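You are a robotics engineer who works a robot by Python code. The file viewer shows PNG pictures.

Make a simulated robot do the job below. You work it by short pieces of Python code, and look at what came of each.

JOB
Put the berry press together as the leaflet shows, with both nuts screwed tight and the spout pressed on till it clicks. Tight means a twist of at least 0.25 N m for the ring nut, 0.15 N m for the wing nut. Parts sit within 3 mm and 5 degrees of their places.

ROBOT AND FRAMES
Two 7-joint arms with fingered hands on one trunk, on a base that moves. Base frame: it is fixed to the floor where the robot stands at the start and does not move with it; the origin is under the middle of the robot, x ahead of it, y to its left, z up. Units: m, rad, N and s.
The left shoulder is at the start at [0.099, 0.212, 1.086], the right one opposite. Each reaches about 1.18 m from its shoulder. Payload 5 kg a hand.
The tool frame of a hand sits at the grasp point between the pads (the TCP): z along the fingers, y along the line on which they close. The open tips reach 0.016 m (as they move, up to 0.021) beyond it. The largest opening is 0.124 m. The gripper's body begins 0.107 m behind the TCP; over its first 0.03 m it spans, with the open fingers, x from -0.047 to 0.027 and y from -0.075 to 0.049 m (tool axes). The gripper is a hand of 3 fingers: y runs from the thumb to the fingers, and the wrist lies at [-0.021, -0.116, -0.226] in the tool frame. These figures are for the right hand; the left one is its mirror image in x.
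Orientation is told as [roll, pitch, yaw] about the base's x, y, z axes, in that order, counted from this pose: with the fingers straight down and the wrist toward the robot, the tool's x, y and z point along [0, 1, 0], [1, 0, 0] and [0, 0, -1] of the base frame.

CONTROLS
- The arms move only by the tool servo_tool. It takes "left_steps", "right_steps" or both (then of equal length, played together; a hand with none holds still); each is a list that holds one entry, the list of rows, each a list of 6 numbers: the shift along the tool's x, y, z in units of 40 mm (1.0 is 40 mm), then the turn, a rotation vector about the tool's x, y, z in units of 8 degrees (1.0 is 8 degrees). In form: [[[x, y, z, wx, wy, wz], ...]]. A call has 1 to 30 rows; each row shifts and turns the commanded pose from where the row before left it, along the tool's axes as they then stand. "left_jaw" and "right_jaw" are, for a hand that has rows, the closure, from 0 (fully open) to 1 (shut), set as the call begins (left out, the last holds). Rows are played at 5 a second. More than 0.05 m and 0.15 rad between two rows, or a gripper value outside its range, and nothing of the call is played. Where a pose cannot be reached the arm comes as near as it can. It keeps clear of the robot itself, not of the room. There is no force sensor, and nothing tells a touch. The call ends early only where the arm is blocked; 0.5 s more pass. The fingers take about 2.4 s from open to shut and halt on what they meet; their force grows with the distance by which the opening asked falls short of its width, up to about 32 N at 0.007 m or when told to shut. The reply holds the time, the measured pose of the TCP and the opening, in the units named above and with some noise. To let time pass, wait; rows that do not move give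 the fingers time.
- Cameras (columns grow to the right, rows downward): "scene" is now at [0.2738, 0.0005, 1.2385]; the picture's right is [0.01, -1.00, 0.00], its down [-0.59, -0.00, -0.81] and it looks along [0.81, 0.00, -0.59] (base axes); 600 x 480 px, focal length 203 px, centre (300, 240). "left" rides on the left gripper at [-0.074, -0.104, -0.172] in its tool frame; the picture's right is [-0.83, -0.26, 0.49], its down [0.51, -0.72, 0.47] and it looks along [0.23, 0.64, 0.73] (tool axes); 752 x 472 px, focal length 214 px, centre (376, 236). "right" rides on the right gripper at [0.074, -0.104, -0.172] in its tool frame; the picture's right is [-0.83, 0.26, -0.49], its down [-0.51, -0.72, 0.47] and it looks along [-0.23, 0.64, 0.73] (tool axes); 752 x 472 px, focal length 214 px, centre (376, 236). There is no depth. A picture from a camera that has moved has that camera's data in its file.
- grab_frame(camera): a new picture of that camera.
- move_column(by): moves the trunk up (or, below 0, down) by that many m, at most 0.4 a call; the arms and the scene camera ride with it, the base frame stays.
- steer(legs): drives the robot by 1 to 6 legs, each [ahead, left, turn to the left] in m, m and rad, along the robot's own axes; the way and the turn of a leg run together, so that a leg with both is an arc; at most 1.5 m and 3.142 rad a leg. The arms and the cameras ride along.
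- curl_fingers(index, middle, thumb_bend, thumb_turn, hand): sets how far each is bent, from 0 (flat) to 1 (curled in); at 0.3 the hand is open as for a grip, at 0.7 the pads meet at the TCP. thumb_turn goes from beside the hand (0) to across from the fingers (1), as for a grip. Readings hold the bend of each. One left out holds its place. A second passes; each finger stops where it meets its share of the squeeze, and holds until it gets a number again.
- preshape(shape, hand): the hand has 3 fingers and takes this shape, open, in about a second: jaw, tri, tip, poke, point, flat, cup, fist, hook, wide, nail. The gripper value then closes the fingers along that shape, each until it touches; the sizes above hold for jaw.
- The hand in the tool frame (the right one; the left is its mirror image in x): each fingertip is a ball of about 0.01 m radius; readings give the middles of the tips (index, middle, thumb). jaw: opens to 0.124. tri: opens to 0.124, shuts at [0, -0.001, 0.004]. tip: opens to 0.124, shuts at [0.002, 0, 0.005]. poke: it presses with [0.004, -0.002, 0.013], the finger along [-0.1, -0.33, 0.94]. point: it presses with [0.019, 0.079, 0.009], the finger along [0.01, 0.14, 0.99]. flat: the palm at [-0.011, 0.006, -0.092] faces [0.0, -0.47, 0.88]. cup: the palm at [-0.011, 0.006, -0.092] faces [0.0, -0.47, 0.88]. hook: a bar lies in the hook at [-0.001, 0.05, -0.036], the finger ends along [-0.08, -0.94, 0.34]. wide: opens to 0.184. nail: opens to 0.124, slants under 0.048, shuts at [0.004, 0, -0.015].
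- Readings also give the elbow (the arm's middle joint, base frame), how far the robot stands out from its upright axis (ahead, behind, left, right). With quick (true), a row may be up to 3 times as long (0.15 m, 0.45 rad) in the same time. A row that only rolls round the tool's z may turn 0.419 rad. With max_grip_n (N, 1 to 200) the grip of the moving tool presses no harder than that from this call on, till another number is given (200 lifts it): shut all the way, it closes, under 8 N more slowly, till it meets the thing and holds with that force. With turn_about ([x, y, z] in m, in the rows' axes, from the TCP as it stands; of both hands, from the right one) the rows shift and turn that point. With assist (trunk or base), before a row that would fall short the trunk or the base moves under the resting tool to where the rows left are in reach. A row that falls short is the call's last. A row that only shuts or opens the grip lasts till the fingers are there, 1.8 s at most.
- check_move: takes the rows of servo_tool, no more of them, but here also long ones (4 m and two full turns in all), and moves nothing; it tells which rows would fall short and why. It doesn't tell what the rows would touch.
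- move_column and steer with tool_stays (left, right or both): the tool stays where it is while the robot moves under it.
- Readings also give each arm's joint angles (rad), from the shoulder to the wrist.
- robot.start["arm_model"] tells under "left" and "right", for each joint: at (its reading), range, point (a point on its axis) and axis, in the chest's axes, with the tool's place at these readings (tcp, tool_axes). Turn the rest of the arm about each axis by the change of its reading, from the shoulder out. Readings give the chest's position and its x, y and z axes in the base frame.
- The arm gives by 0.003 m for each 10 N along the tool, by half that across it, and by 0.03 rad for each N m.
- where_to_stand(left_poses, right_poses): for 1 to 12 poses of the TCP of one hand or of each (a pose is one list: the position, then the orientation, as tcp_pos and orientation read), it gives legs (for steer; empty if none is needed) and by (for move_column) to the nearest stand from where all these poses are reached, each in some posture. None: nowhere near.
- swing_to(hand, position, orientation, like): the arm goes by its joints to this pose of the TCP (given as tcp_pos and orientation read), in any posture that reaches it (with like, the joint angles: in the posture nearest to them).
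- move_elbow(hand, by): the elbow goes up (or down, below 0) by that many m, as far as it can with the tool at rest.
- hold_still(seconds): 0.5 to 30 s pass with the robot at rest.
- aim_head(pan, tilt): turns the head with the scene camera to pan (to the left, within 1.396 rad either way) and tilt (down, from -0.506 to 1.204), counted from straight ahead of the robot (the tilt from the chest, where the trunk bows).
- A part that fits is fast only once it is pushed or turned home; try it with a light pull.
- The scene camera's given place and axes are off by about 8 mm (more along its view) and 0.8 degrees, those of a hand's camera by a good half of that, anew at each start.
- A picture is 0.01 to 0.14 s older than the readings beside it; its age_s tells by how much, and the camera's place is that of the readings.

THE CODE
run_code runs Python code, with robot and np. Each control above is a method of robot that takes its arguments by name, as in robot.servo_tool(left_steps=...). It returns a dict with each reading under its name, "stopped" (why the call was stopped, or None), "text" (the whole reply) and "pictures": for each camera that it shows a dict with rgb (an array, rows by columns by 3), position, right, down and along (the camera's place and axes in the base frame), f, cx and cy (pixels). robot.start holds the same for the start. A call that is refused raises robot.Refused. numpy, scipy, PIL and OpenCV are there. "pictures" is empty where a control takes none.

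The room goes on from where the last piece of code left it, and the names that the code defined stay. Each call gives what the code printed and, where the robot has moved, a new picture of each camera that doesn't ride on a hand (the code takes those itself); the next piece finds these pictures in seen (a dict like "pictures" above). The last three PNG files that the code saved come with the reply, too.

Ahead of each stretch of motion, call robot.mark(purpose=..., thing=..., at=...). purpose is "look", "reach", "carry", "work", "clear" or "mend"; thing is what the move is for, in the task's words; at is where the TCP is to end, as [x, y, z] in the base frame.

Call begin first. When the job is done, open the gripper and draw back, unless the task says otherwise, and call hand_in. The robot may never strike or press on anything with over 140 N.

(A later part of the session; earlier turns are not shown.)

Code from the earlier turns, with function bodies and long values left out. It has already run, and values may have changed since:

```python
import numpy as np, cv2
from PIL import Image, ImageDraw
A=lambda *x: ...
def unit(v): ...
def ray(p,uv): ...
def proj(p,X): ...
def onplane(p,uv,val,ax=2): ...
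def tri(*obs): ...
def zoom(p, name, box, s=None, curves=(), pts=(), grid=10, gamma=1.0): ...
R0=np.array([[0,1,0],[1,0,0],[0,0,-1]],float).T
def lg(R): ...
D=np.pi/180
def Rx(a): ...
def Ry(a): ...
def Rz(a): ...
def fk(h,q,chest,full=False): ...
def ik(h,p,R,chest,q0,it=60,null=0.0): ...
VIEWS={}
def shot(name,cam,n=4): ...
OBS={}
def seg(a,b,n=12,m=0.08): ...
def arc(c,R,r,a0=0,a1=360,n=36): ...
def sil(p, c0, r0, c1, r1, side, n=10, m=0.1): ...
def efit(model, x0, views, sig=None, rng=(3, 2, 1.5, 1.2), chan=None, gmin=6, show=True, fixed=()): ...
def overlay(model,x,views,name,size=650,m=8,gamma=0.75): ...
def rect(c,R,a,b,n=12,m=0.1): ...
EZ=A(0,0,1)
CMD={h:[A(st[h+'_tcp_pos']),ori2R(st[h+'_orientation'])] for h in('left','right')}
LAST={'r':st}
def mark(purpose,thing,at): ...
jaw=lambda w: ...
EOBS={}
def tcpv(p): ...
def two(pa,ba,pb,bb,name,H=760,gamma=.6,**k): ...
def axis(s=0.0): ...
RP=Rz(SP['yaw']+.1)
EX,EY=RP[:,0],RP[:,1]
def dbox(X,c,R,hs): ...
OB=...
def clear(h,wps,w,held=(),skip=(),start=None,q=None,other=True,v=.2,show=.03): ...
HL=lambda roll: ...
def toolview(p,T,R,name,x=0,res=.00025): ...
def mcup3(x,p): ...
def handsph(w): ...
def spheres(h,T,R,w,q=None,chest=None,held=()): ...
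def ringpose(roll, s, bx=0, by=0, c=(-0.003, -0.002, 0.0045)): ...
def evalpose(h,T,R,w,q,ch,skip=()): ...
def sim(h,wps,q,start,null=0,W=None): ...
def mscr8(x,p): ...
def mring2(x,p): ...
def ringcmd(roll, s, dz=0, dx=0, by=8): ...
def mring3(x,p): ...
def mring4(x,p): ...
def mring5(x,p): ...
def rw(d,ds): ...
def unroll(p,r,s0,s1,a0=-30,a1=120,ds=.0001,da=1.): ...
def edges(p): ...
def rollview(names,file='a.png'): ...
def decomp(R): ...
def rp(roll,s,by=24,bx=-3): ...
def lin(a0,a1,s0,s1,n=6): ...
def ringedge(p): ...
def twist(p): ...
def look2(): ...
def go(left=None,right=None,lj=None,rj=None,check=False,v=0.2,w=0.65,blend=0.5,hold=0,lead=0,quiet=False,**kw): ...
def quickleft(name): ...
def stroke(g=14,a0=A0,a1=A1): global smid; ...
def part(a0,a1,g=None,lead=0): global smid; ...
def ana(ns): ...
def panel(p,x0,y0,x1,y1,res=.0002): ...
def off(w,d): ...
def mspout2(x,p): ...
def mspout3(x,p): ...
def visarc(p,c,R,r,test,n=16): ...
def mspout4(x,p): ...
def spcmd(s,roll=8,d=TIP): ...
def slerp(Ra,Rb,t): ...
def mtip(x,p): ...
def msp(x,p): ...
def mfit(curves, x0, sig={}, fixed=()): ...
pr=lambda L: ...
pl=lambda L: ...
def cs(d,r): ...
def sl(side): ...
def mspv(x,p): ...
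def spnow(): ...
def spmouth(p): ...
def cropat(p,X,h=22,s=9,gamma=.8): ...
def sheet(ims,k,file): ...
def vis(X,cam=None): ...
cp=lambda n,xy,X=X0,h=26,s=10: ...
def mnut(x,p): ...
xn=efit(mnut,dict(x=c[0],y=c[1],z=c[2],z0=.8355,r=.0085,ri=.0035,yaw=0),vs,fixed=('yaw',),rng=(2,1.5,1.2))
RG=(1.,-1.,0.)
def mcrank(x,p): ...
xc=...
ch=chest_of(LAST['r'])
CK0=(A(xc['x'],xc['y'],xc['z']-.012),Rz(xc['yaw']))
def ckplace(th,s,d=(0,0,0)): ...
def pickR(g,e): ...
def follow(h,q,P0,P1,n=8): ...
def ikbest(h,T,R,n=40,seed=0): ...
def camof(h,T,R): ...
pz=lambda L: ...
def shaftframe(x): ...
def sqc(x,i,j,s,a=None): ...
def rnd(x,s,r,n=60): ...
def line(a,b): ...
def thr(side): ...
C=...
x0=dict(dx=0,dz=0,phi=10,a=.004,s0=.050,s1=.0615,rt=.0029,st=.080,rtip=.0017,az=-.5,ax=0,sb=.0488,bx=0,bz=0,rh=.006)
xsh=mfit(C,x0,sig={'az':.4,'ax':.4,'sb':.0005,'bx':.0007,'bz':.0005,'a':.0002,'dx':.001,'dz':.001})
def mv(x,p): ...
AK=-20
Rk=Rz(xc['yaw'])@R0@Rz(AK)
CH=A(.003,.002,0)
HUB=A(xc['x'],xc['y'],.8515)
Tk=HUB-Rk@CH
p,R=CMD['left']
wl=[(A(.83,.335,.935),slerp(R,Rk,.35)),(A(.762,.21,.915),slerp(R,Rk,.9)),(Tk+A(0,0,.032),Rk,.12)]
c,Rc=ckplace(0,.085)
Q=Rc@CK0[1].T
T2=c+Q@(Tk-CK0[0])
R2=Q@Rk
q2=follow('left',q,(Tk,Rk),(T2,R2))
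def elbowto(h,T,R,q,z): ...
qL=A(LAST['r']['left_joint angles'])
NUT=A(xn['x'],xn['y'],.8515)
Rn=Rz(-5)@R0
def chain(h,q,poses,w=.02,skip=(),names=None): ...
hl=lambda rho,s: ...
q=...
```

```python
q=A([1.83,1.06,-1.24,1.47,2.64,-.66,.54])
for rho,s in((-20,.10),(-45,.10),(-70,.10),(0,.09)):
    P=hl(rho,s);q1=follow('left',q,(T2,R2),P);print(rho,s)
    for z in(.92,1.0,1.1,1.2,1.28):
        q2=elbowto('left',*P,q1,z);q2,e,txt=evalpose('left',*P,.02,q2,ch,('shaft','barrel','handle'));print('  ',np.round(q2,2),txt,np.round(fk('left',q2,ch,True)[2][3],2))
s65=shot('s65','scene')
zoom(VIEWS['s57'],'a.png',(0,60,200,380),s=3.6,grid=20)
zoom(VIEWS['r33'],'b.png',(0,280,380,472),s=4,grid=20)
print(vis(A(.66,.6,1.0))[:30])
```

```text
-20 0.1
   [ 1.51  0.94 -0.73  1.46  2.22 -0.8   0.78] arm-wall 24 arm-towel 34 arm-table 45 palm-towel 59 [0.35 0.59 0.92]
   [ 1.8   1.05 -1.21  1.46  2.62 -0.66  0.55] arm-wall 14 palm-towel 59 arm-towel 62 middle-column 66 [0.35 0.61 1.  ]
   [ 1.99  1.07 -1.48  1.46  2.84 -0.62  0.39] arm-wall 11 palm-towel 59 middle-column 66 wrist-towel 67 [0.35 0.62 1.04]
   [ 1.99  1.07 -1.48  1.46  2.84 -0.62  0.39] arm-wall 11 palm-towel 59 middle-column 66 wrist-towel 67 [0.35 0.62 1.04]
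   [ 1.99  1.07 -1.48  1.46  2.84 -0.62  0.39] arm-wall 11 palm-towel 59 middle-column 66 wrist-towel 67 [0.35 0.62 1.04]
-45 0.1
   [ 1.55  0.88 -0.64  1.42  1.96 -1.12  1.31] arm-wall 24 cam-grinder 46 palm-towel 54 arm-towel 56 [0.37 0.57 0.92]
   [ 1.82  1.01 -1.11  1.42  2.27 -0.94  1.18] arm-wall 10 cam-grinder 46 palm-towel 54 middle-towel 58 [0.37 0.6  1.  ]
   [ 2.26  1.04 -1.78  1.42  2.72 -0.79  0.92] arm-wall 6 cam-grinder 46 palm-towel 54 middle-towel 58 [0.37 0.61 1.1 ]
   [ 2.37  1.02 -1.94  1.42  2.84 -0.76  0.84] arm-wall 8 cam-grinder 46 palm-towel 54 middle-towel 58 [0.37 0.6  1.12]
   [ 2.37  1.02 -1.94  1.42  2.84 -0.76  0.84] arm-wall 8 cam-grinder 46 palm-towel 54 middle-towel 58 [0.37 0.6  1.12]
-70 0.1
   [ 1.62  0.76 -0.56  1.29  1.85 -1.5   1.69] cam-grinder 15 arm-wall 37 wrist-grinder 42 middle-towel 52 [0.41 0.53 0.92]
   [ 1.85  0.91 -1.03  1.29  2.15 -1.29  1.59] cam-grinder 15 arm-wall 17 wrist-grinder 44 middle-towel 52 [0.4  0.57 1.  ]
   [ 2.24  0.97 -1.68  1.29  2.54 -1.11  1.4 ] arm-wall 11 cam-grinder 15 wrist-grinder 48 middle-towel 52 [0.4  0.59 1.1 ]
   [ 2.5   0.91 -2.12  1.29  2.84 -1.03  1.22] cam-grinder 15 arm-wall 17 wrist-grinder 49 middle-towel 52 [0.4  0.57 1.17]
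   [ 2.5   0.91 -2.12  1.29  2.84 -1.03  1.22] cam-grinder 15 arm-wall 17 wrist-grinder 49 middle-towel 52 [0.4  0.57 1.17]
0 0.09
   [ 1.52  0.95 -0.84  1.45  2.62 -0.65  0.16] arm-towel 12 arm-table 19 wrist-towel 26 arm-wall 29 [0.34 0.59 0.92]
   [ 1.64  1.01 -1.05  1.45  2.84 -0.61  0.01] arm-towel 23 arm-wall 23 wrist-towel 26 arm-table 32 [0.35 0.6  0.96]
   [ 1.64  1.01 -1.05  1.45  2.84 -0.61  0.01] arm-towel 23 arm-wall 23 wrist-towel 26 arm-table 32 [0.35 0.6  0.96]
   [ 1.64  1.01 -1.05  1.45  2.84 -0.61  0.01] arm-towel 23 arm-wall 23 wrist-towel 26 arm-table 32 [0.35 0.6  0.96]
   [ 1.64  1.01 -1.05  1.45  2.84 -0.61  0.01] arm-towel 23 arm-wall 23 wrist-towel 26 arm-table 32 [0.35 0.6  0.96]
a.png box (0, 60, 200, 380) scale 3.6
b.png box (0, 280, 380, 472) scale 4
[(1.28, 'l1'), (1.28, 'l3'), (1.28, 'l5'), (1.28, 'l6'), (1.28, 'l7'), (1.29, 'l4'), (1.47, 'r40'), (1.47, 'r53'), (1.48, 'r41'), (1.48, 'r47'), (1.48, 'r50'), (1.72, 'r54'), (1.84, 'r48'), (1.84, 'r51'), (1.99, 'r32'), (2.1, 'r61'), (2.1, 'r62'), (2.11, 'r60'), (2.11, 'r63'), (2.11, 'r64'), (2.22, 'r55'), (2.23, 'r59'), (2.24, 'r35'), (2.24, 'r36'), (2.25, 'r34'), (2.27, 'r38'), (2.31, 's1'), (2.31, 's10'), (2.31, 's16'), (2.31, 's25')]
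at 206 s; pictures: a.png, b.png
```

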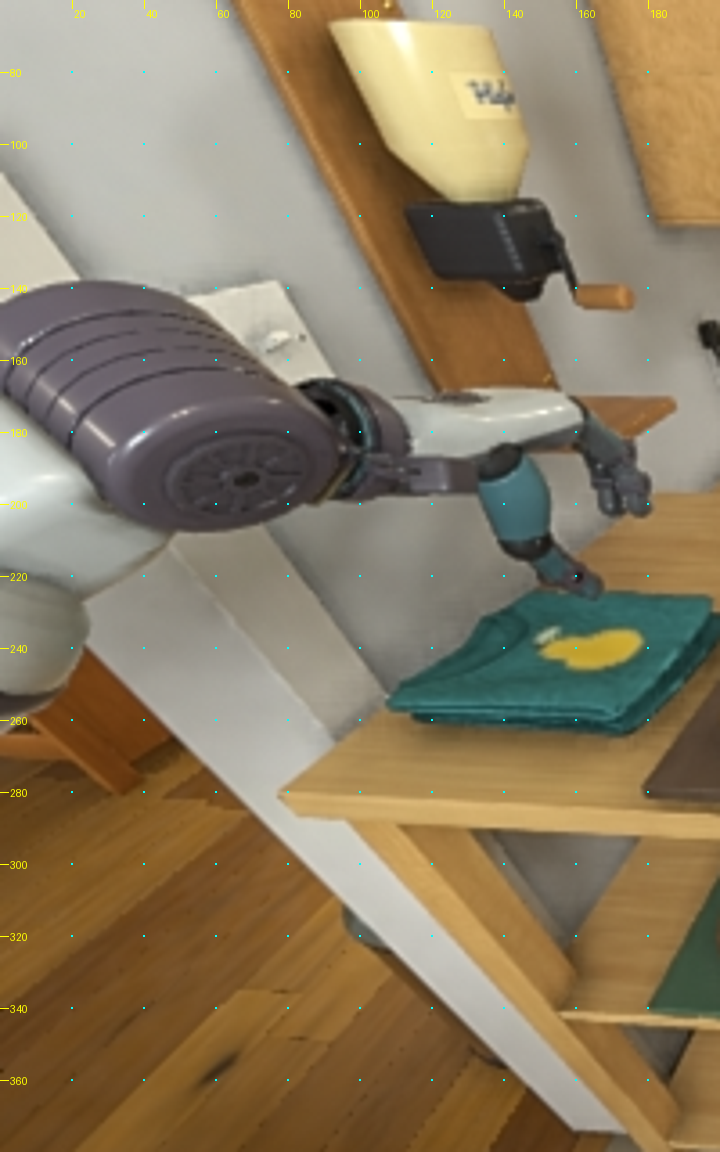

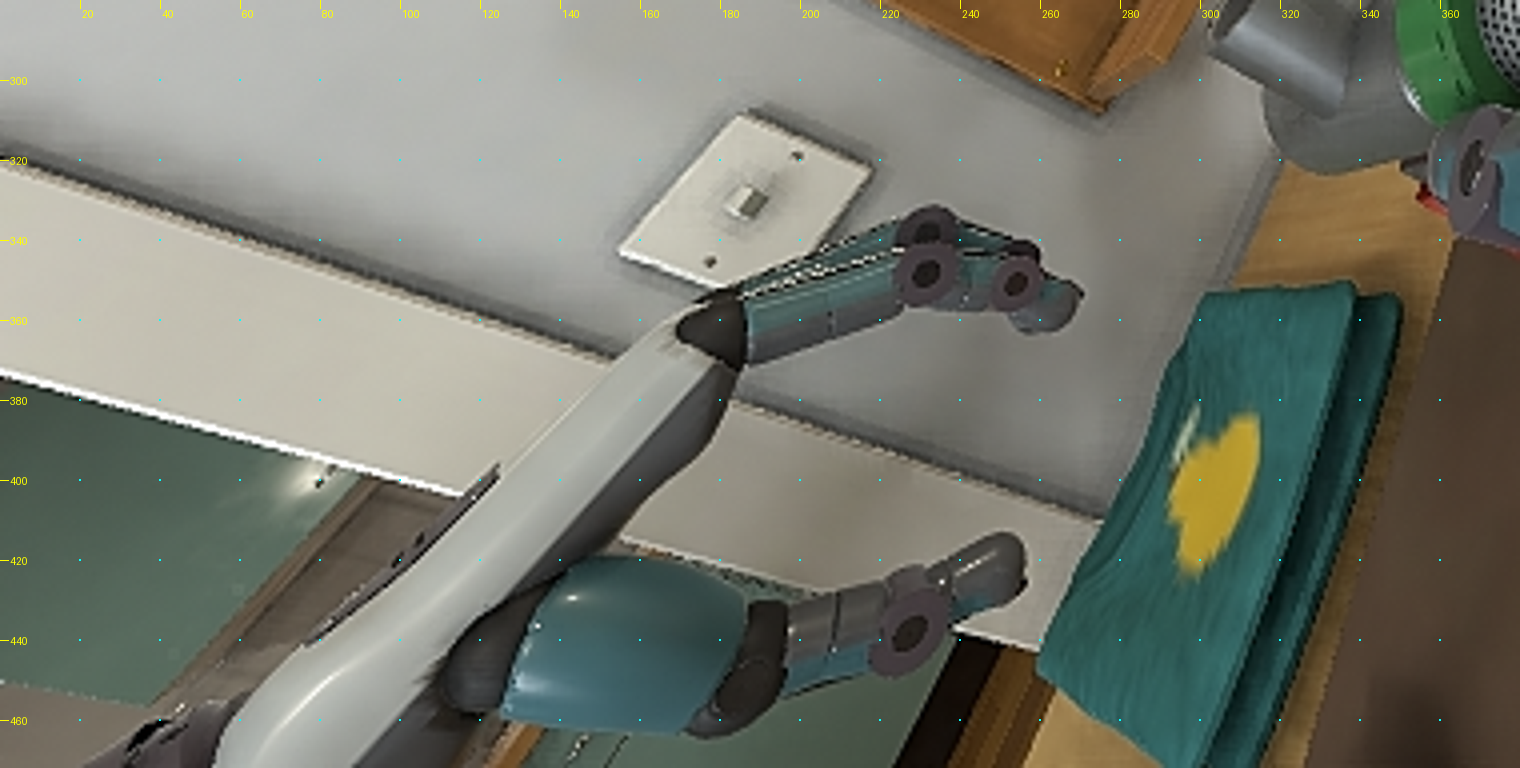

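```python
S_=VIEWS['s57'];R33=VIEWS['r33']
def vert(*obs):
    M=[];b=[]
    for p,uv in obs:
        o,d=ray(p,uv);n=unit(A(-d[1],d[0]));M.append(n);b.append(n@o[:2])
    x=np.linalg.lstsq(A(M),A(b),rcond=None)[0];return x,A(M)@x-b
print('near',vert((S_,(47.2,208.6)),(S_,(93,265.6)),(R33,(0,373)),(R33,(258.8,443))))
print('far',vert((S_,(0,108.6)),(S_,(107,254.4)),(R33,(0,318.8)),(R33,(274.5,410))))
print('switch',tri((S_,(77,154.4)),(R33,(186.8,330.8))))
print('table corner',onplane(S_,(77.5,281),.833),'towel',onplane(S_,(108,255),.86),onplane(S_,(175,257),.86))
sheet([cropat(VIEWS[n],A(1.0,.54,1.08),h=h,s=300/h,gamma=.8) for n,h in(('s65',50),('r33',60),('l64',120),('r40',75),('l65',200),('r59',50))],3,'a.png')
```

```text
near (array([0.7079, 0.6246]), array([ 0.0016, -0.0016,  0.0002, -0.0002]))
far (array([0.7679, 0.6318]), array([ 0.0017, -0.0018, -0.0002,  0.0002]))
switch (array([0.8462, 0.6099, 1.105 ]), array([-0.0528,  0.5605, -0.2739, -0.3864]))
table corner [0.6325 0.5978 0.833 ] towel [0.7088 0.5579 0.86  ] [0.7002 0.3561 0.86  ]
at 206 s; pictures: a.png
```

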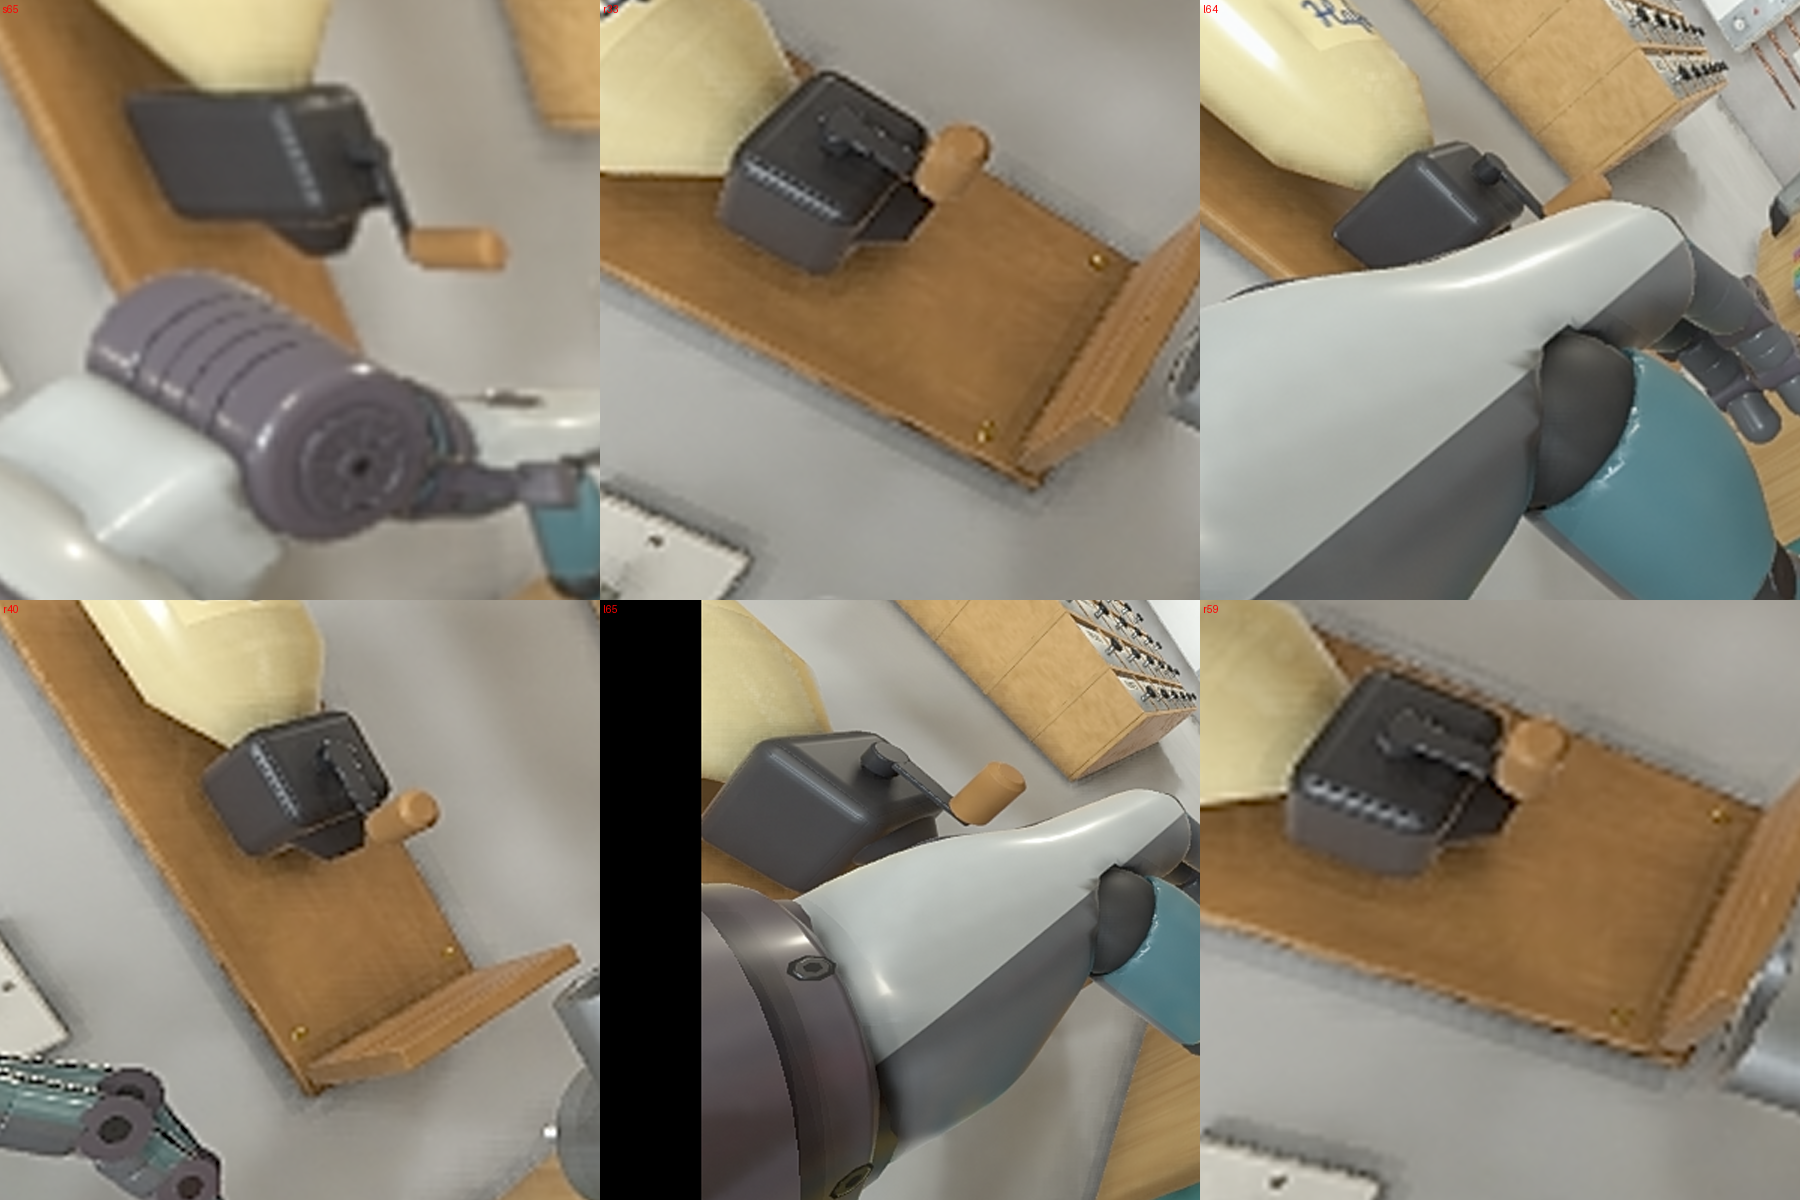

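```python
XG=A(1.0,.54,1.08);HH={'s65':50,'r33':60,'l64':120,'r40':75,'l65':200,'r59':50}
g=lambda n,xy:cp(n,xy,XG,HH[n],300/HH[n])
print('handle end',tri(g('s65',(497,248)),g('r33',(365,142)),g('r40',(422,207)),g('l65',(412,177)),g('r59',(348,143))))
print('body near-top-front',tri(g('s65',(275,95)),g('r33',(140,160)),g('r40',(250,142)),g('l65',(168,143)),g('l64',(218,165))))
print('body near-bottom-front',tri(g('s65',(320,212)),g('r33',(250,222)),g('r40',(300,218)),g('l65',(258,232)),g('l64',(277,226))))
print('shelf near tip',tri(g('r33',(510,420)),g('r40',(405,460)),g('r59',(520,395))))
print('shelf root',tri(g('r33',(425,475)),g('r40',(308,478)),g('r59',(470,440))))
```

```text
handle end (array([1.0378, 0.4384, 1.0977]), array([ 0.1504,  0.6326,  0.6655,  0.332 ,  0.2532,  0.4836, -0.3443, -0.1996, -0.583 , -0.6372]))
body near-top-front (array([1.0117, 0.5122, 1.1749]), array([ 1.192 ,  1.7593,  0.1409, -0.7215,  0.6506, -1.0354, -0.5009,  1.801 , -0.2992, -2.7161]))
body near-bottom-front (array([1.0106, 0.521 , 1.123 ]), array([-1.7355,  0.222 , -1.8623,  0.5394, -1.9763,  1.2406,  1.6879, -2.2727, -0.9438,  2.3292]))
shelf near tip (array([0.9663, 0.4642, 0.9748]), array([-1.5199, -0.5111,  0.091 , -0.463 ,  1.9866,  0.9063]))
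shelf root (array([0.9897, 0.6423, 0.9667]), array([ 0.0155, -1.2792, -0.1628,  0.5531, -0.0393,  0.7666]))
at 206 s; pictures: none, as the robot has not moved
```

```python
OB['wall']=lambda X:dbox(X,A(.703,.615,1.)+EX*.55+EY*.1,RP,A(.55,.1,1))
OB['switch']=lambda X:dbox(X,A(.846,.612,1.105),RP,A(.04,.012,.05))
OB['grinder']=lambda X:min(dbox(X,A(1.045,.565,1.15),RP,A(.042,.06,.05)),dbox(X,A(1.045,.555,1.29),RP,A(.065,.07,.1)),dbox(X,A(1.038,.47,1.12),RP,A(.014,.038,.04)))
OB['shelf']=lambda X:dbox(X,A(1.045,.545,.972),RP,A(.085,.09,.012))
OB['towel']=lambda X:dbox(X,A(.80,.46,.83),RP,A(.11,.115,.03))
for z in(1.10,1.16):
    q=elbowto('left',*CMD['left'],qL,z);print(z,np.round(q,2),evalpose('left',*CMD['left'],.046,q,ch)[2])
    chain('left',q,[CMD['left'],(Tk,Rk),(T2,R2),hl(-20,.066),hl(-8,.066),(NUT,Rn),hl(-90,.105),hl(-90,.08),hl(0,.08),hl(-110,.08),hl(-130,.08),hl(-150,.08)],skip=('shaft','barrel','handle'),names=['pick','pre','on','roll-8','nut','-90pre','-90','0','-110','-130','-150'])
```

```text
1.1 [ 2.24  1.04 -1.62  1.62  0.89 -0.72  0.86] thumb-towel 42 thumb-table 63 middle-shelf 71 palm-shelf 72
   pick [ 2.21  0.78 -1.62  2.02  0.92 -1.59  1.66] 0.0 index-table -0 middle-table -0 thumb-table 1 index-tray 36 [0.46 0.53 1.09]
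   pre [ 1.68  1.02 -1.02  1.47  2.46 -0.71  0.65] 0.0 arm-wall 27 arm-towel 59 palm-towel 62 middle-column 66 [0.35 0.61 0.97]
   on [ 1.69  1.01 -1.05  1.51  2.42 -0.64  0.69] 0.0 middle-column 32 index-throat 35 thumb-throat 35 middle-throat 38 [0.35 0.6  0.97]
   roll-8 [ 1.57  0.96 -0.9   1.5   2.49 -0.61  0.41] 0.0 arm-towel 30 middle-column 33 arm-table 34 index-throat 35 [0.35 0.59 0.93]
   nut [ 2.36  0.39 -1.76  2.08  0.98 -1.43  1.69] 0.0 index-table -0 middle-table -0 thumb-table 1 palm-table 106 [0.55 0.36 1.16]
   -90pre [ 2.09  0.87 -1.38  1.14  2.37 -1.46  1.74] 0.0 arm-wall 7 cam-grinder 35 arm-switch 38 middle-towel 54 [0.43 0.56 1.06]
   -90 [ 2.09  0.87 -1.39  1.18  2.37 -1.42  1.77] 0.0 arm-wall 23 cam-grinder 41 thumb-throat 46 index-column 46 [0.43 0.55 1.06]
   0 [ 1.48  0.93 -0.77  1.47  2.54 -0.65  0.22] 0.0 arm-table 14 arm-towel 14 wrist-towel 26 arm-wall 45 [0.35 0.58 0.91]
   -110 [ 2.16  0.76 -1.5   0.99  2.49 -1.65  1.97] 0.0 cam-grinder 24 arm-wall 36 arm-switch 42 index-column 46 [0.47 0.52 1.08]
   -130 [ 2.17  0.64 -1.54  0.77  2.6  -1.9   2.19] 0.0 wrist-shelf 29 cam-shelf 32 wrist-grinder 35 index-column 46 [0.5  0.47 1.08]
   -150 [ 2.19  0.48 -1.74  0.45  2.84 -1.99  2.38] 0.047 wrist-grinder 2 wrist-shelf 3 cam-shelf 27 arm-shelf 33 [0.54 0.4  1.08]
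1.16 [ 2.5   1.01 -1.98  1.62  0.9  -0.6   1.01] thumb-towel 42 thumb-table 63 middle-shelf 71 palm-shelf 72
   pick [ 2.46  0.74 -1.93  2.02  1.02 -1.42  1.77] 0.0 index-table -0 middle-table -0 thumb-table 1 index-tray 36 [0.46 0.51 1.18]
   pre [ 1.85  1.06 -1.27  1.47  2.66 -0.65  0.52] 0.0 arm-wall 24 palm-towel 62 middle-column 66 index-throat 67 [0.35 0.62 1.01]
   on [ 1.86  1.04 -1.3   1.51  2.64 -0.59  0.55] 0.0 middle-column 32 index-throat 35 thumb-throat 35 middle-throat 38 [0.36 0.61 1.01]
   roll-8 [ 1.71  1.01 -1.13  1.5   2.72 -0.56  0.26] 0.0 middle-column 33 index-throat 35 thumb-throat 36 middle-throat 37 [0.35 0.6  0.97]
   nut [ 2.7   0.27 -2.11  2.08  1.12 -1.11  1.88] 0.0 index-table -0 middle-table -0 thumb-table 1 palm-table 106 [0.52 0.31 1.3 ]
   -90pre [ 2.36  0.86 -1.87  1.14  2.67 -1.35  1.59] 0.0 arm-wall 9 cam-grinder 35 arm-switch 38 middle-towel 54 [0.43 0.56 1.13]
   -90 [ 2.36  0.85 -1.87  1.18  2.67 -1.31  1.62] 0.0 arm-wall 24 cam-grinder 41 thumb-throat 46 index-column 46 [0.43 0.55 1.13]
   0 [ 1.65  1.   -1.06  1.47  2.84 -0.59  0.01] 0.0 wrist-towel 26 arm-towel 28 arm-table 32 arm-wall 39 [0.35 0.6  0.96]
   -110 [ 2.34  0.75 -1.87  0.99  2.73 -1.58  1.85] 0.0 cam-grinder 24 arm-wall 38 arm-switch 44 index-column 46 [0.47 0.51 1.13]
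   -130 [ 2.3   0.63 -1.9   0.77  2.84 -1.86  2.08] 0.0 wrist-shelf 30 cam-shelf 32 wrist-grinder 33 index-column 46 [0.5  0.47 1.12]
   -150 [ 2.19  0.48 -1.74  0.45  2.84 -1.99  2.38] 0.047 wrist-grinder 2 wrist-shelf 3 cam-shelf 27 arm-shelf 33 [0.54 0.4  1.08]
at 206 s; pictures: none, as the robot has not moved
```

```python
mark('reach','crank',Tk)
r=robot.move_elbow(hand='left',by=.19);LAST['r']=r;print(r['stopped'],r['left_elbow'],r['left_joint angles'])
go(left=wl)
l,r=look2();print(l['name'],len(OBS[l['name']]),len(EOBS[l['name']]),l['e'])
def twistL(p):
    T,R=tcpv(p);return np.round((T-CMD['left'][0])@RP*1000,1),np.round(lg(R@CMD['left'][1].T)@RP/D,2)
print(twistL(l))
Image.fromarray(np.clip(l['rgb'],0,255).astype(np.uint8)).resize((1504,944)).save('l.png')
zoom(l,'a.png',(330,240,450,360),gamma=.7,curves=[c[0] for c in mcrank(xc,l)])
```

```text
None [0.3717, 0.6042, 1.1303] [2.381, 1.026, -1.82, 1.621, 0.892, -0.656, 0.935]
left tcp [0.7567 0.1488 0.8811] err mm [ 0.1  1.1 -2.4] deg [ 0.21 -0.09  0.06] w 0.0442 elbow [0.46 0.52 1.16] q [ 2.43  0.77 -1.8   2.02  1.04 -1.51  1.7 ] t 211.4
l66 9 85 [ 0.0002 -0.0003 -0.001   0.0005  0.001   0.002 ]
(array([-0.1,  1.1, -3.4]), array([ 0.24, -0.01,  0.18]))
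a.png box (330, 240, 450, 360) scale 10.0
at 211 s; pictures: scene, l.png, a.png
```

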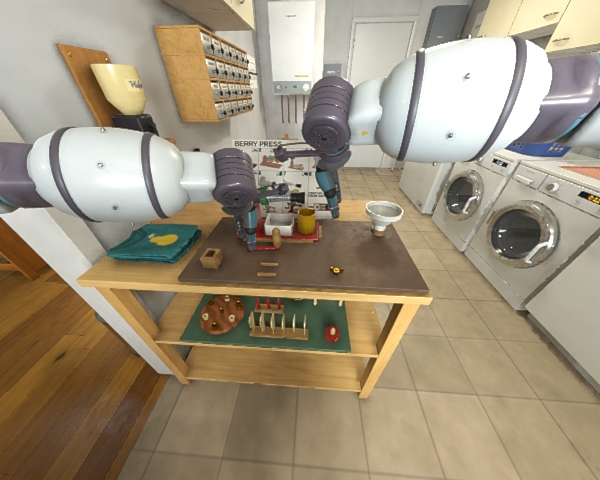

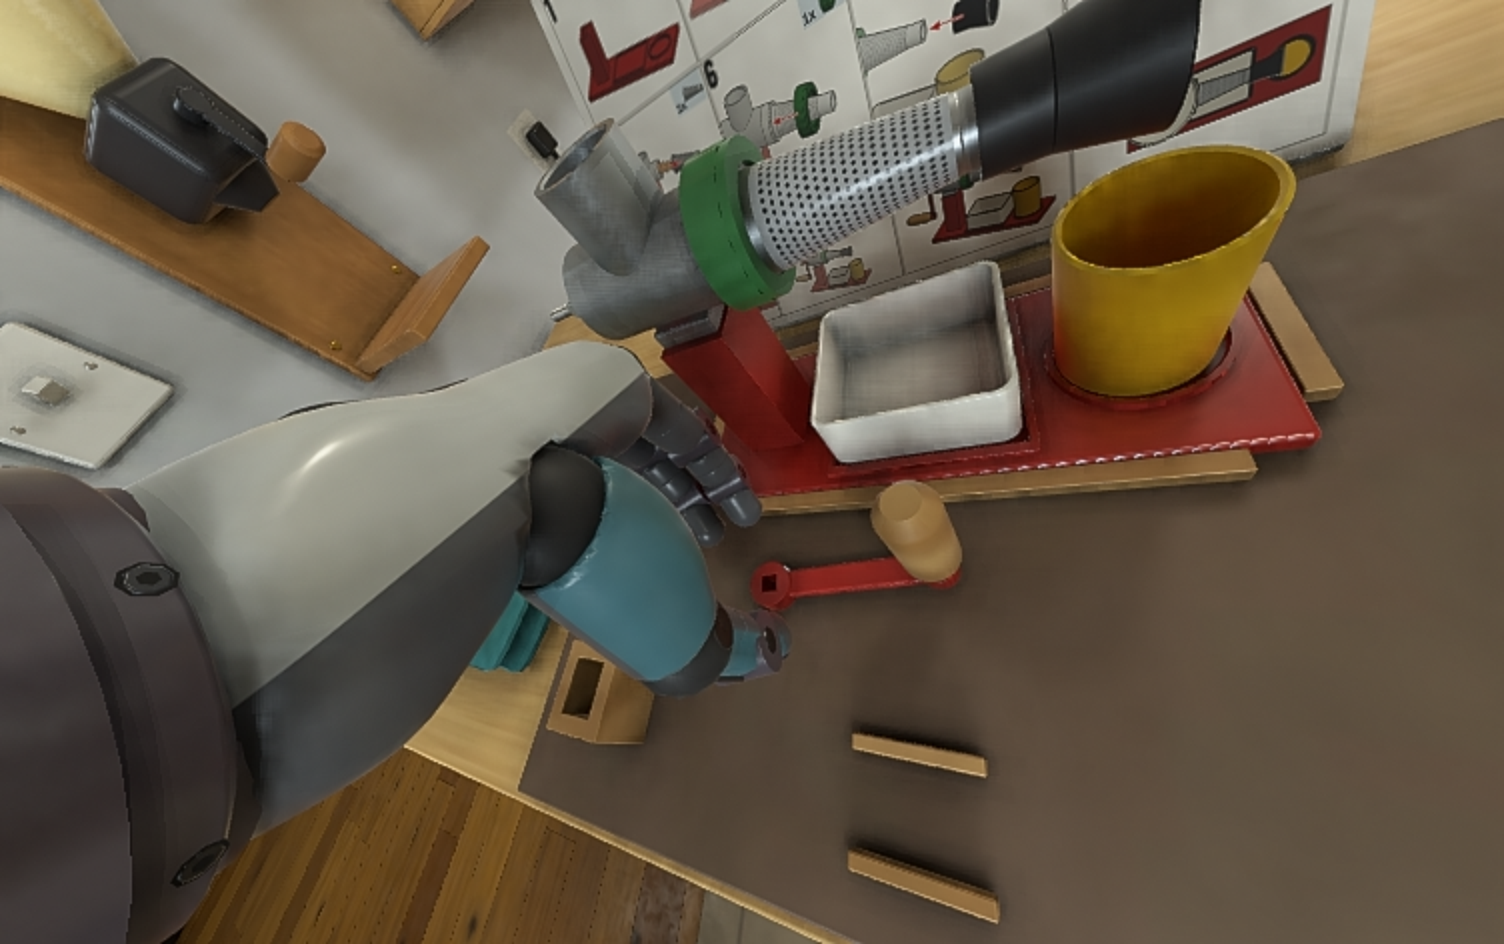

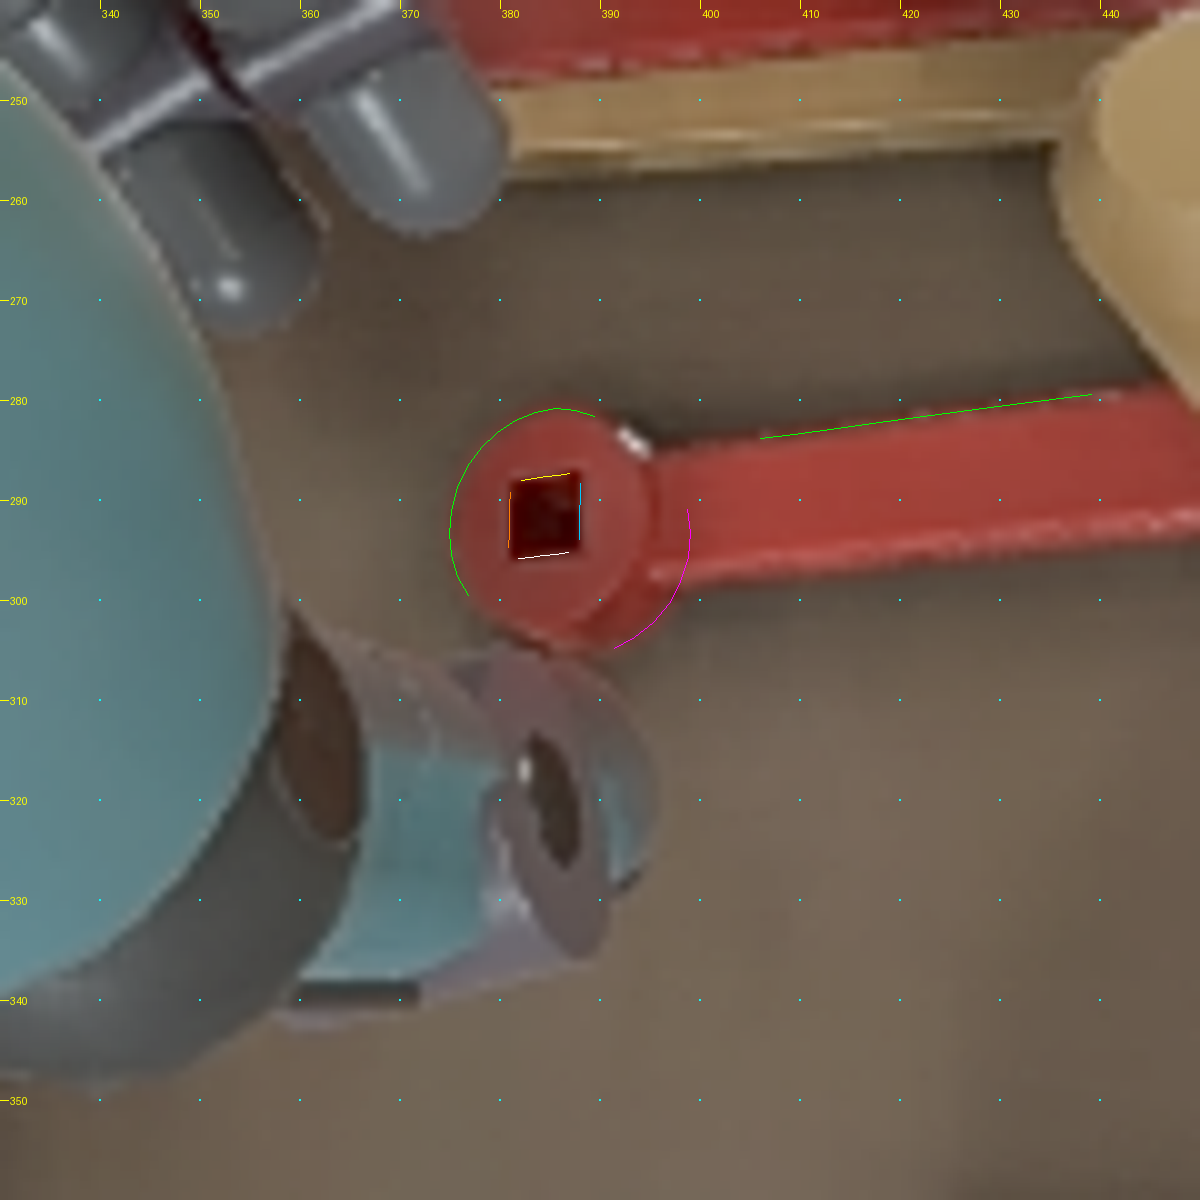

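```python
errL=A(0,.001,-.003)
go(left=[(Tk-errL,Rk,.06)],lj=jaw(.036),blend=.3,quiet=True)
go(left=[],lj=1,max_grip_n=28)
print(LAST['r']['left_fingertips'])
l,r=look2();print(l['name'],twistL(l),tcpv(l)[0])
zoom(l,'a.png',(330,230,490,350),gamma=.7,curves=[c[0] for c in mcrank(xc,l)])
```

```text
left tcp [0.7572 0.1477 0.8522] err mm [ 0.6  1.1 -2.3] deg [ 0.25 -0.12  0.11] w 0.0198 elbow [0.46 0.52 1.14] q [ 2.39  0.77 -1.81  2.02  1.   -1.49  1.73] t 213.2
[[-0.0078, 0.0191, 0.0062], [0.0162, 0.0196, 0.0048], [-0.0002, -0.022, 0.0039]]
l67 (array([ 0. ,  1.1, -2.2]), array([ 0.18, -0.14,  0.11])) [0.7567 0.1478 0.8523]
a.png box (330, 230, 490, 350) scale 8.75
at 213 s; pictures: scene, a.png
```

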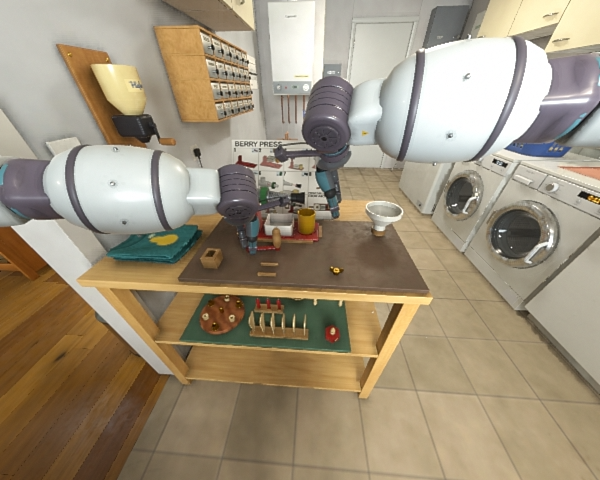

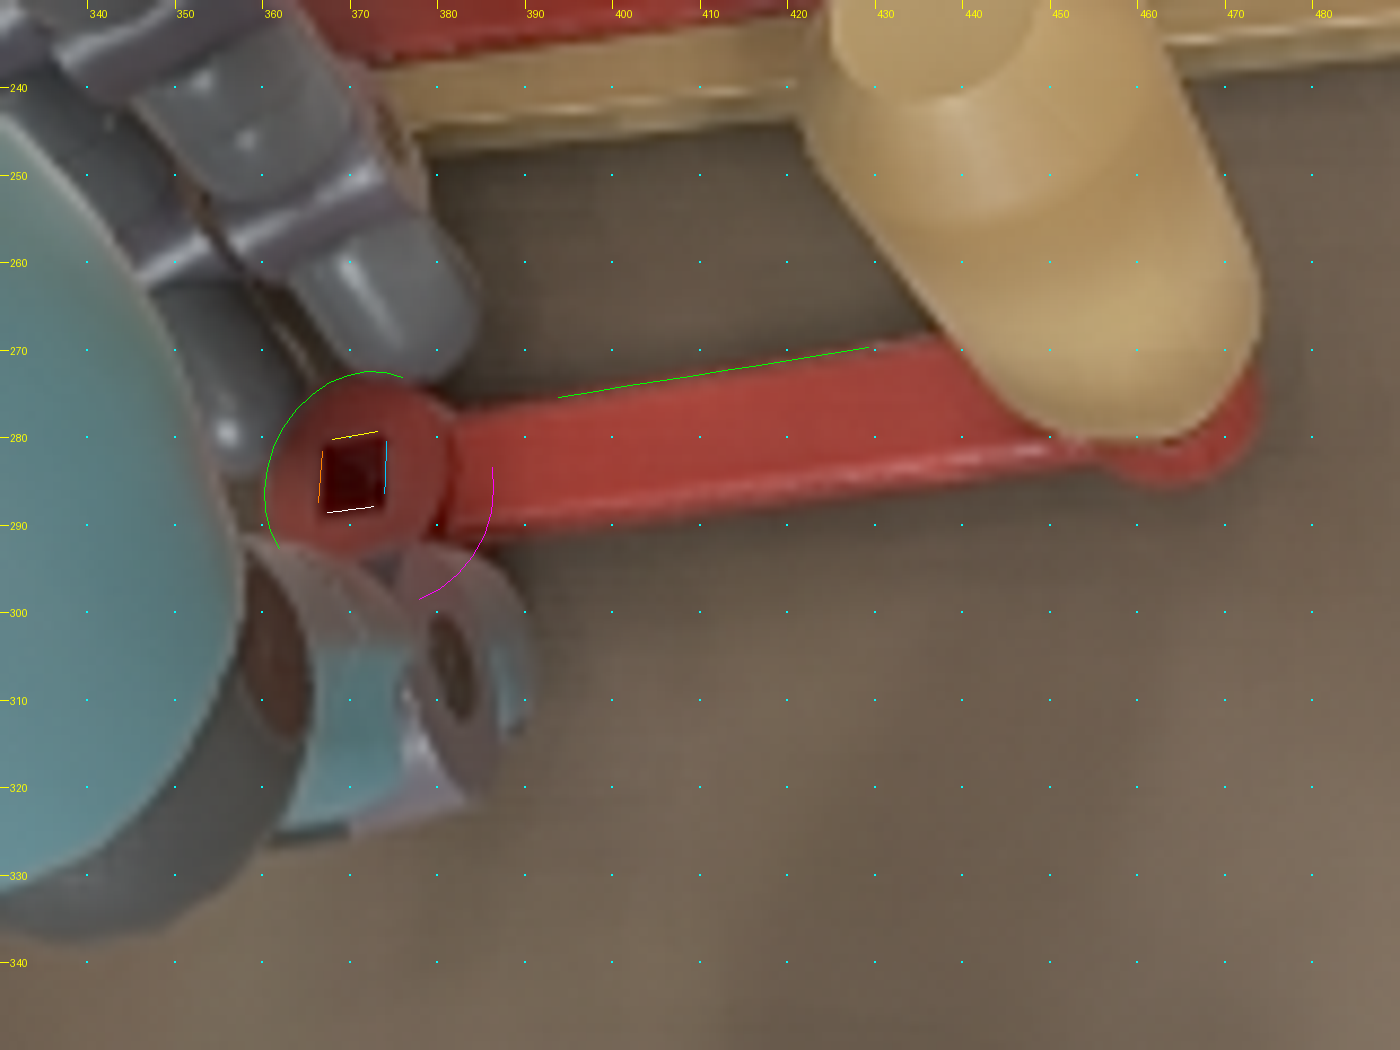

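```python
mark('carry','crank',ckplace(0,.064)[0])
p,R=CMD['left']
go(left=[(p+A(0,0,.03),R,.06)],blend=.3)
print(LAST['r']['left_fingertips'])
l,r=look2();print(l['name'],twistL(l))
two(l67,(340,200,490,330),l,(340,200,490,330),'a.png',H=760,grid=20)
zoom(r,'b.png',(0,80,220,280),gamma=.7,grid=20)
```

```text
left tcp [0.7559 0.1461 0.8801] err mm [-0.7 -0.5 -4.4] deg [ 0.17  0.05 -0.04] w 0.0111 elbow [0.46 0.52 1.16] q [ 2.44  0.77 -1.8   2.02  1.04 -1.51  1.7 ] t 214.7
[[-0.0099, 0.0125, 0.0049], [0.0165, 0.0161, 0.0057], [0.0005, -0.0182, 0.0035]]
l68 (array([-0.2,  0.6, -4.6]), array([ 0.27, -0.02,  0.11]))
a.png box (340, 200, 490, 330) scale 5.846
a.png box (340, 200, 490, 330) scale 5.846
b.png box (0, 80, 220, 280) scale 6.0
at 215 s; pictures: scene, a.png, b.png
```

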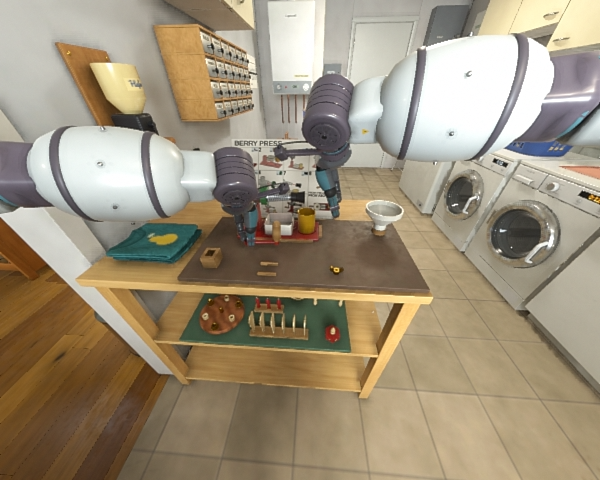

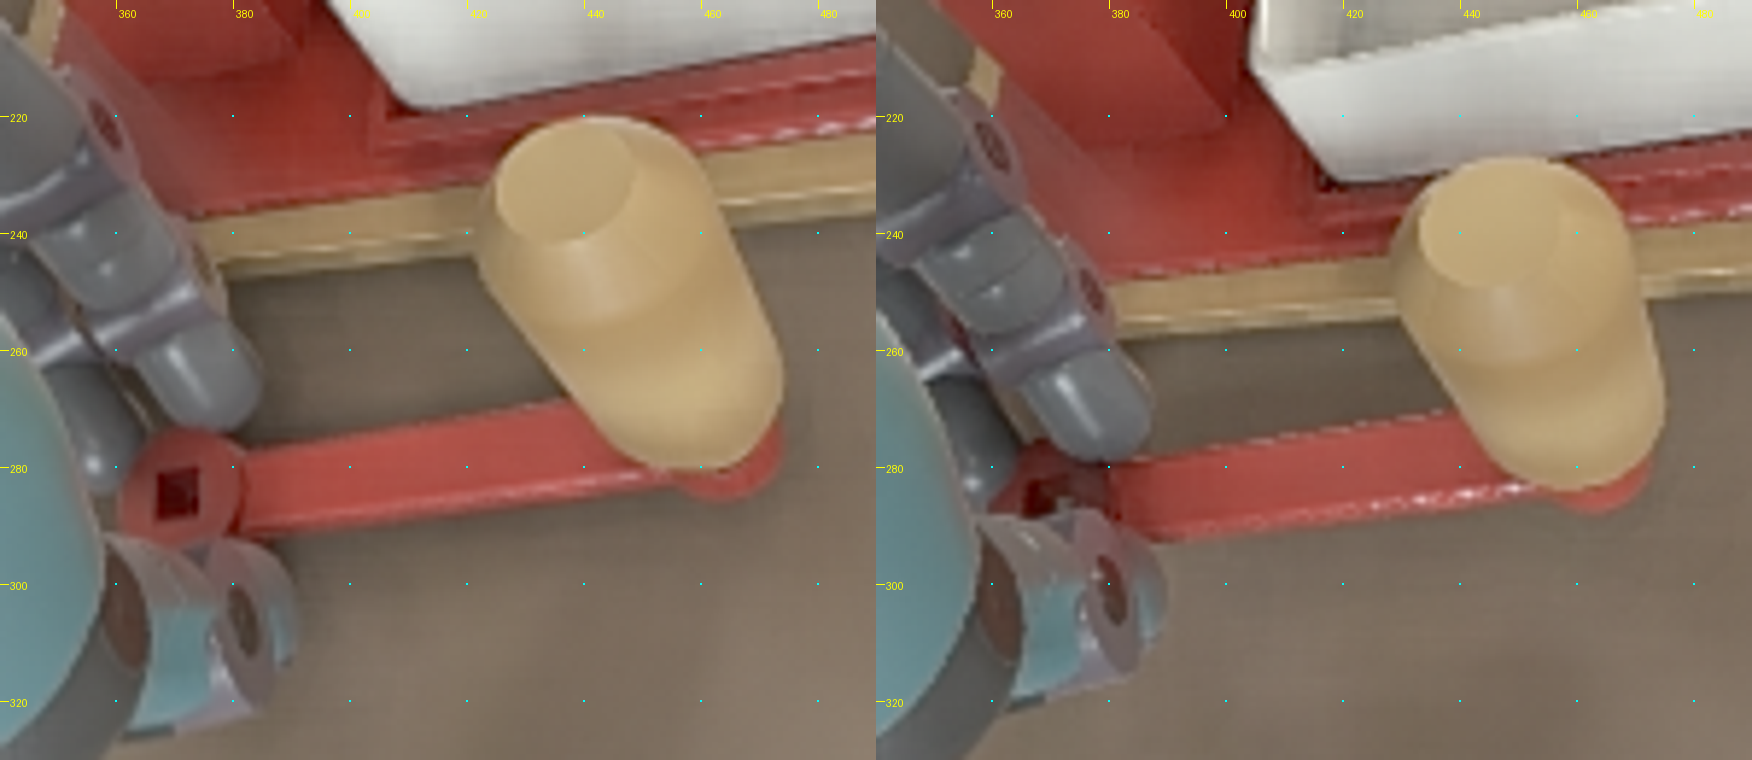

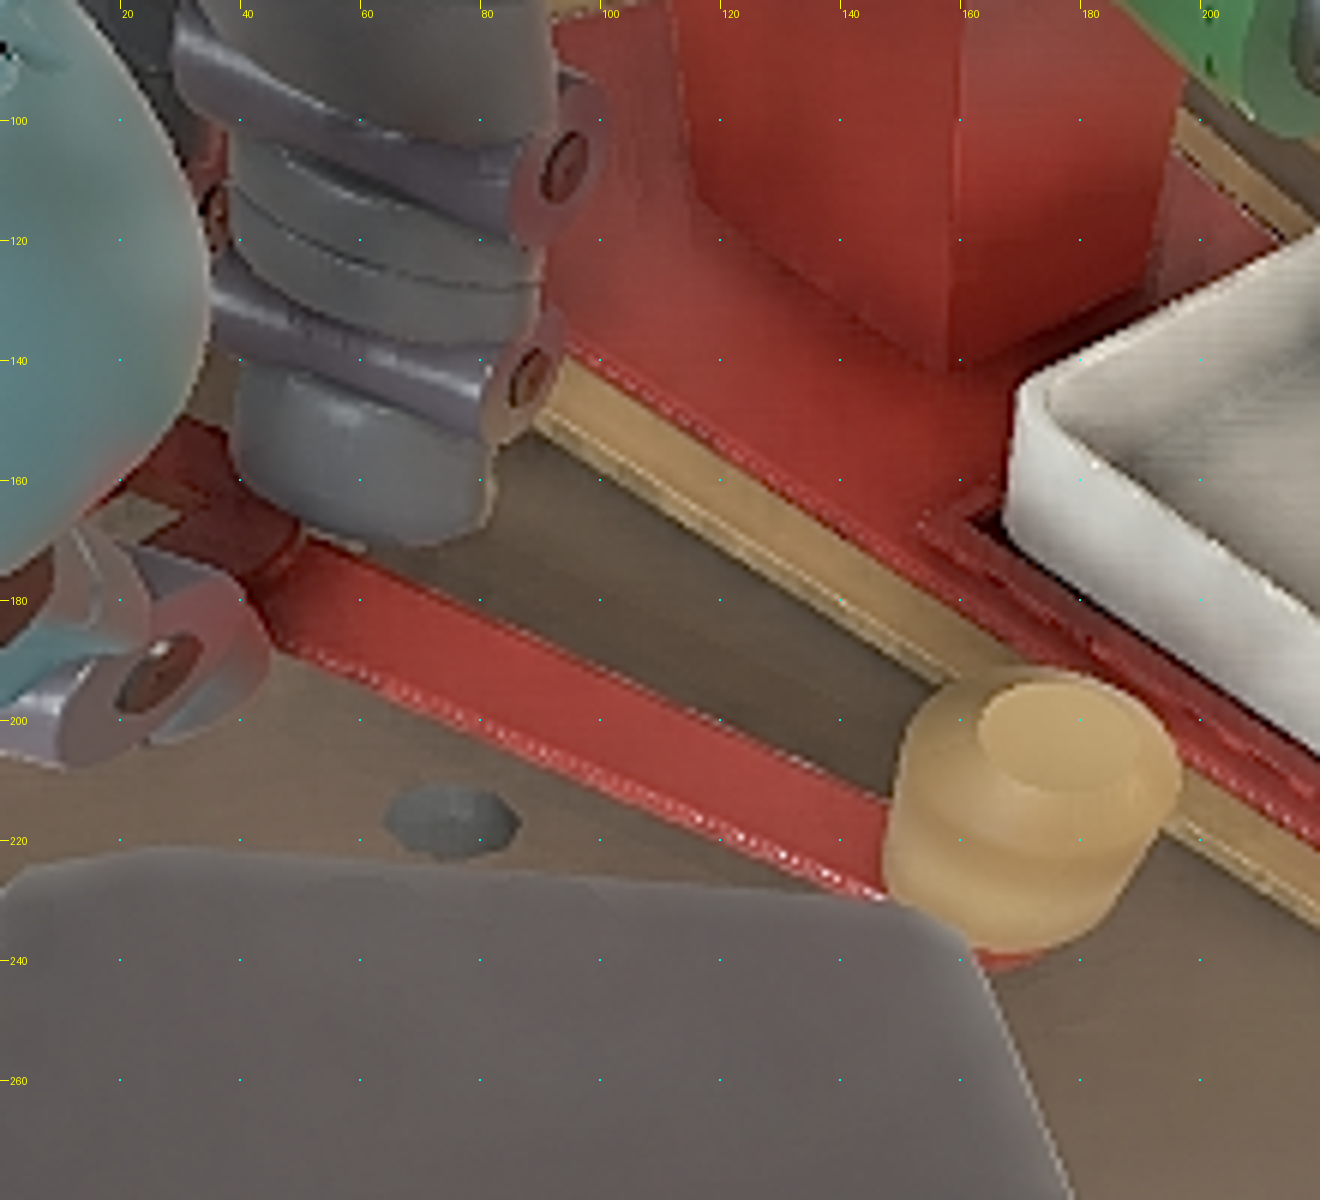

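```python
mark('mend','crank',Tk)
p,R=CMD['left']
go(left=[(p+A(0,0,-.0265),R,.05)],blend=.25,quiet=True)
print(LAST['r']['left_gripper_width'])
go(left=[],lj=jaw(.034))
l,r=look2();print(l['name'],twistL(l),tcpv(l)[0])
def mck(x,p):
    t=A(x['x'],x['y'],x['z']);R=Rz(x['yaw']);u=R[:,1];v=R[:,0];hc=t-u*.0851
    return [(c,None) for c in rect(t,R,.0043,.0043,5,.15)]+[(seg(t-u*.02+v*.007-EZ*.0047,t-u*.062+v*.007-EZ*.0047,10),RG)]+[(sil(p,hc+EZ*.016,.0125,hc+EZ*.046,.0125,s,8),None) for s in(1,-1)]
xk=efit(mck,{k:xc[k] for k in('x','y','z','yaw')},[l,r],fixed=('z',),rng=(4,3,2,1.2))
overlay(mck,xk,[l,r],'a.png',size=800,m=25)
```

```text
0.0001
left tcp [0.756  0.1484 0.8556] err mm [-0.6  1.8 -2.4] deg [0.29 0.05 0.07] w 0.0332 elbow [0.46 0.52 1.15] q [ 2.39  0.77 -1.82  2.02  1.   -1.49  1.72] t 217.2
l69 (array([-0.3,  0.8, -2.8]), array([0.16, 0.06, 0.05])) [0.7564 0.1475 0.8552]
x=0.7365(0.0004) y=0.1516(0.0003) yaw=23.2320(1.8668) | n 13 med 0.32
at 217 s; pictures: scene, a.png
```

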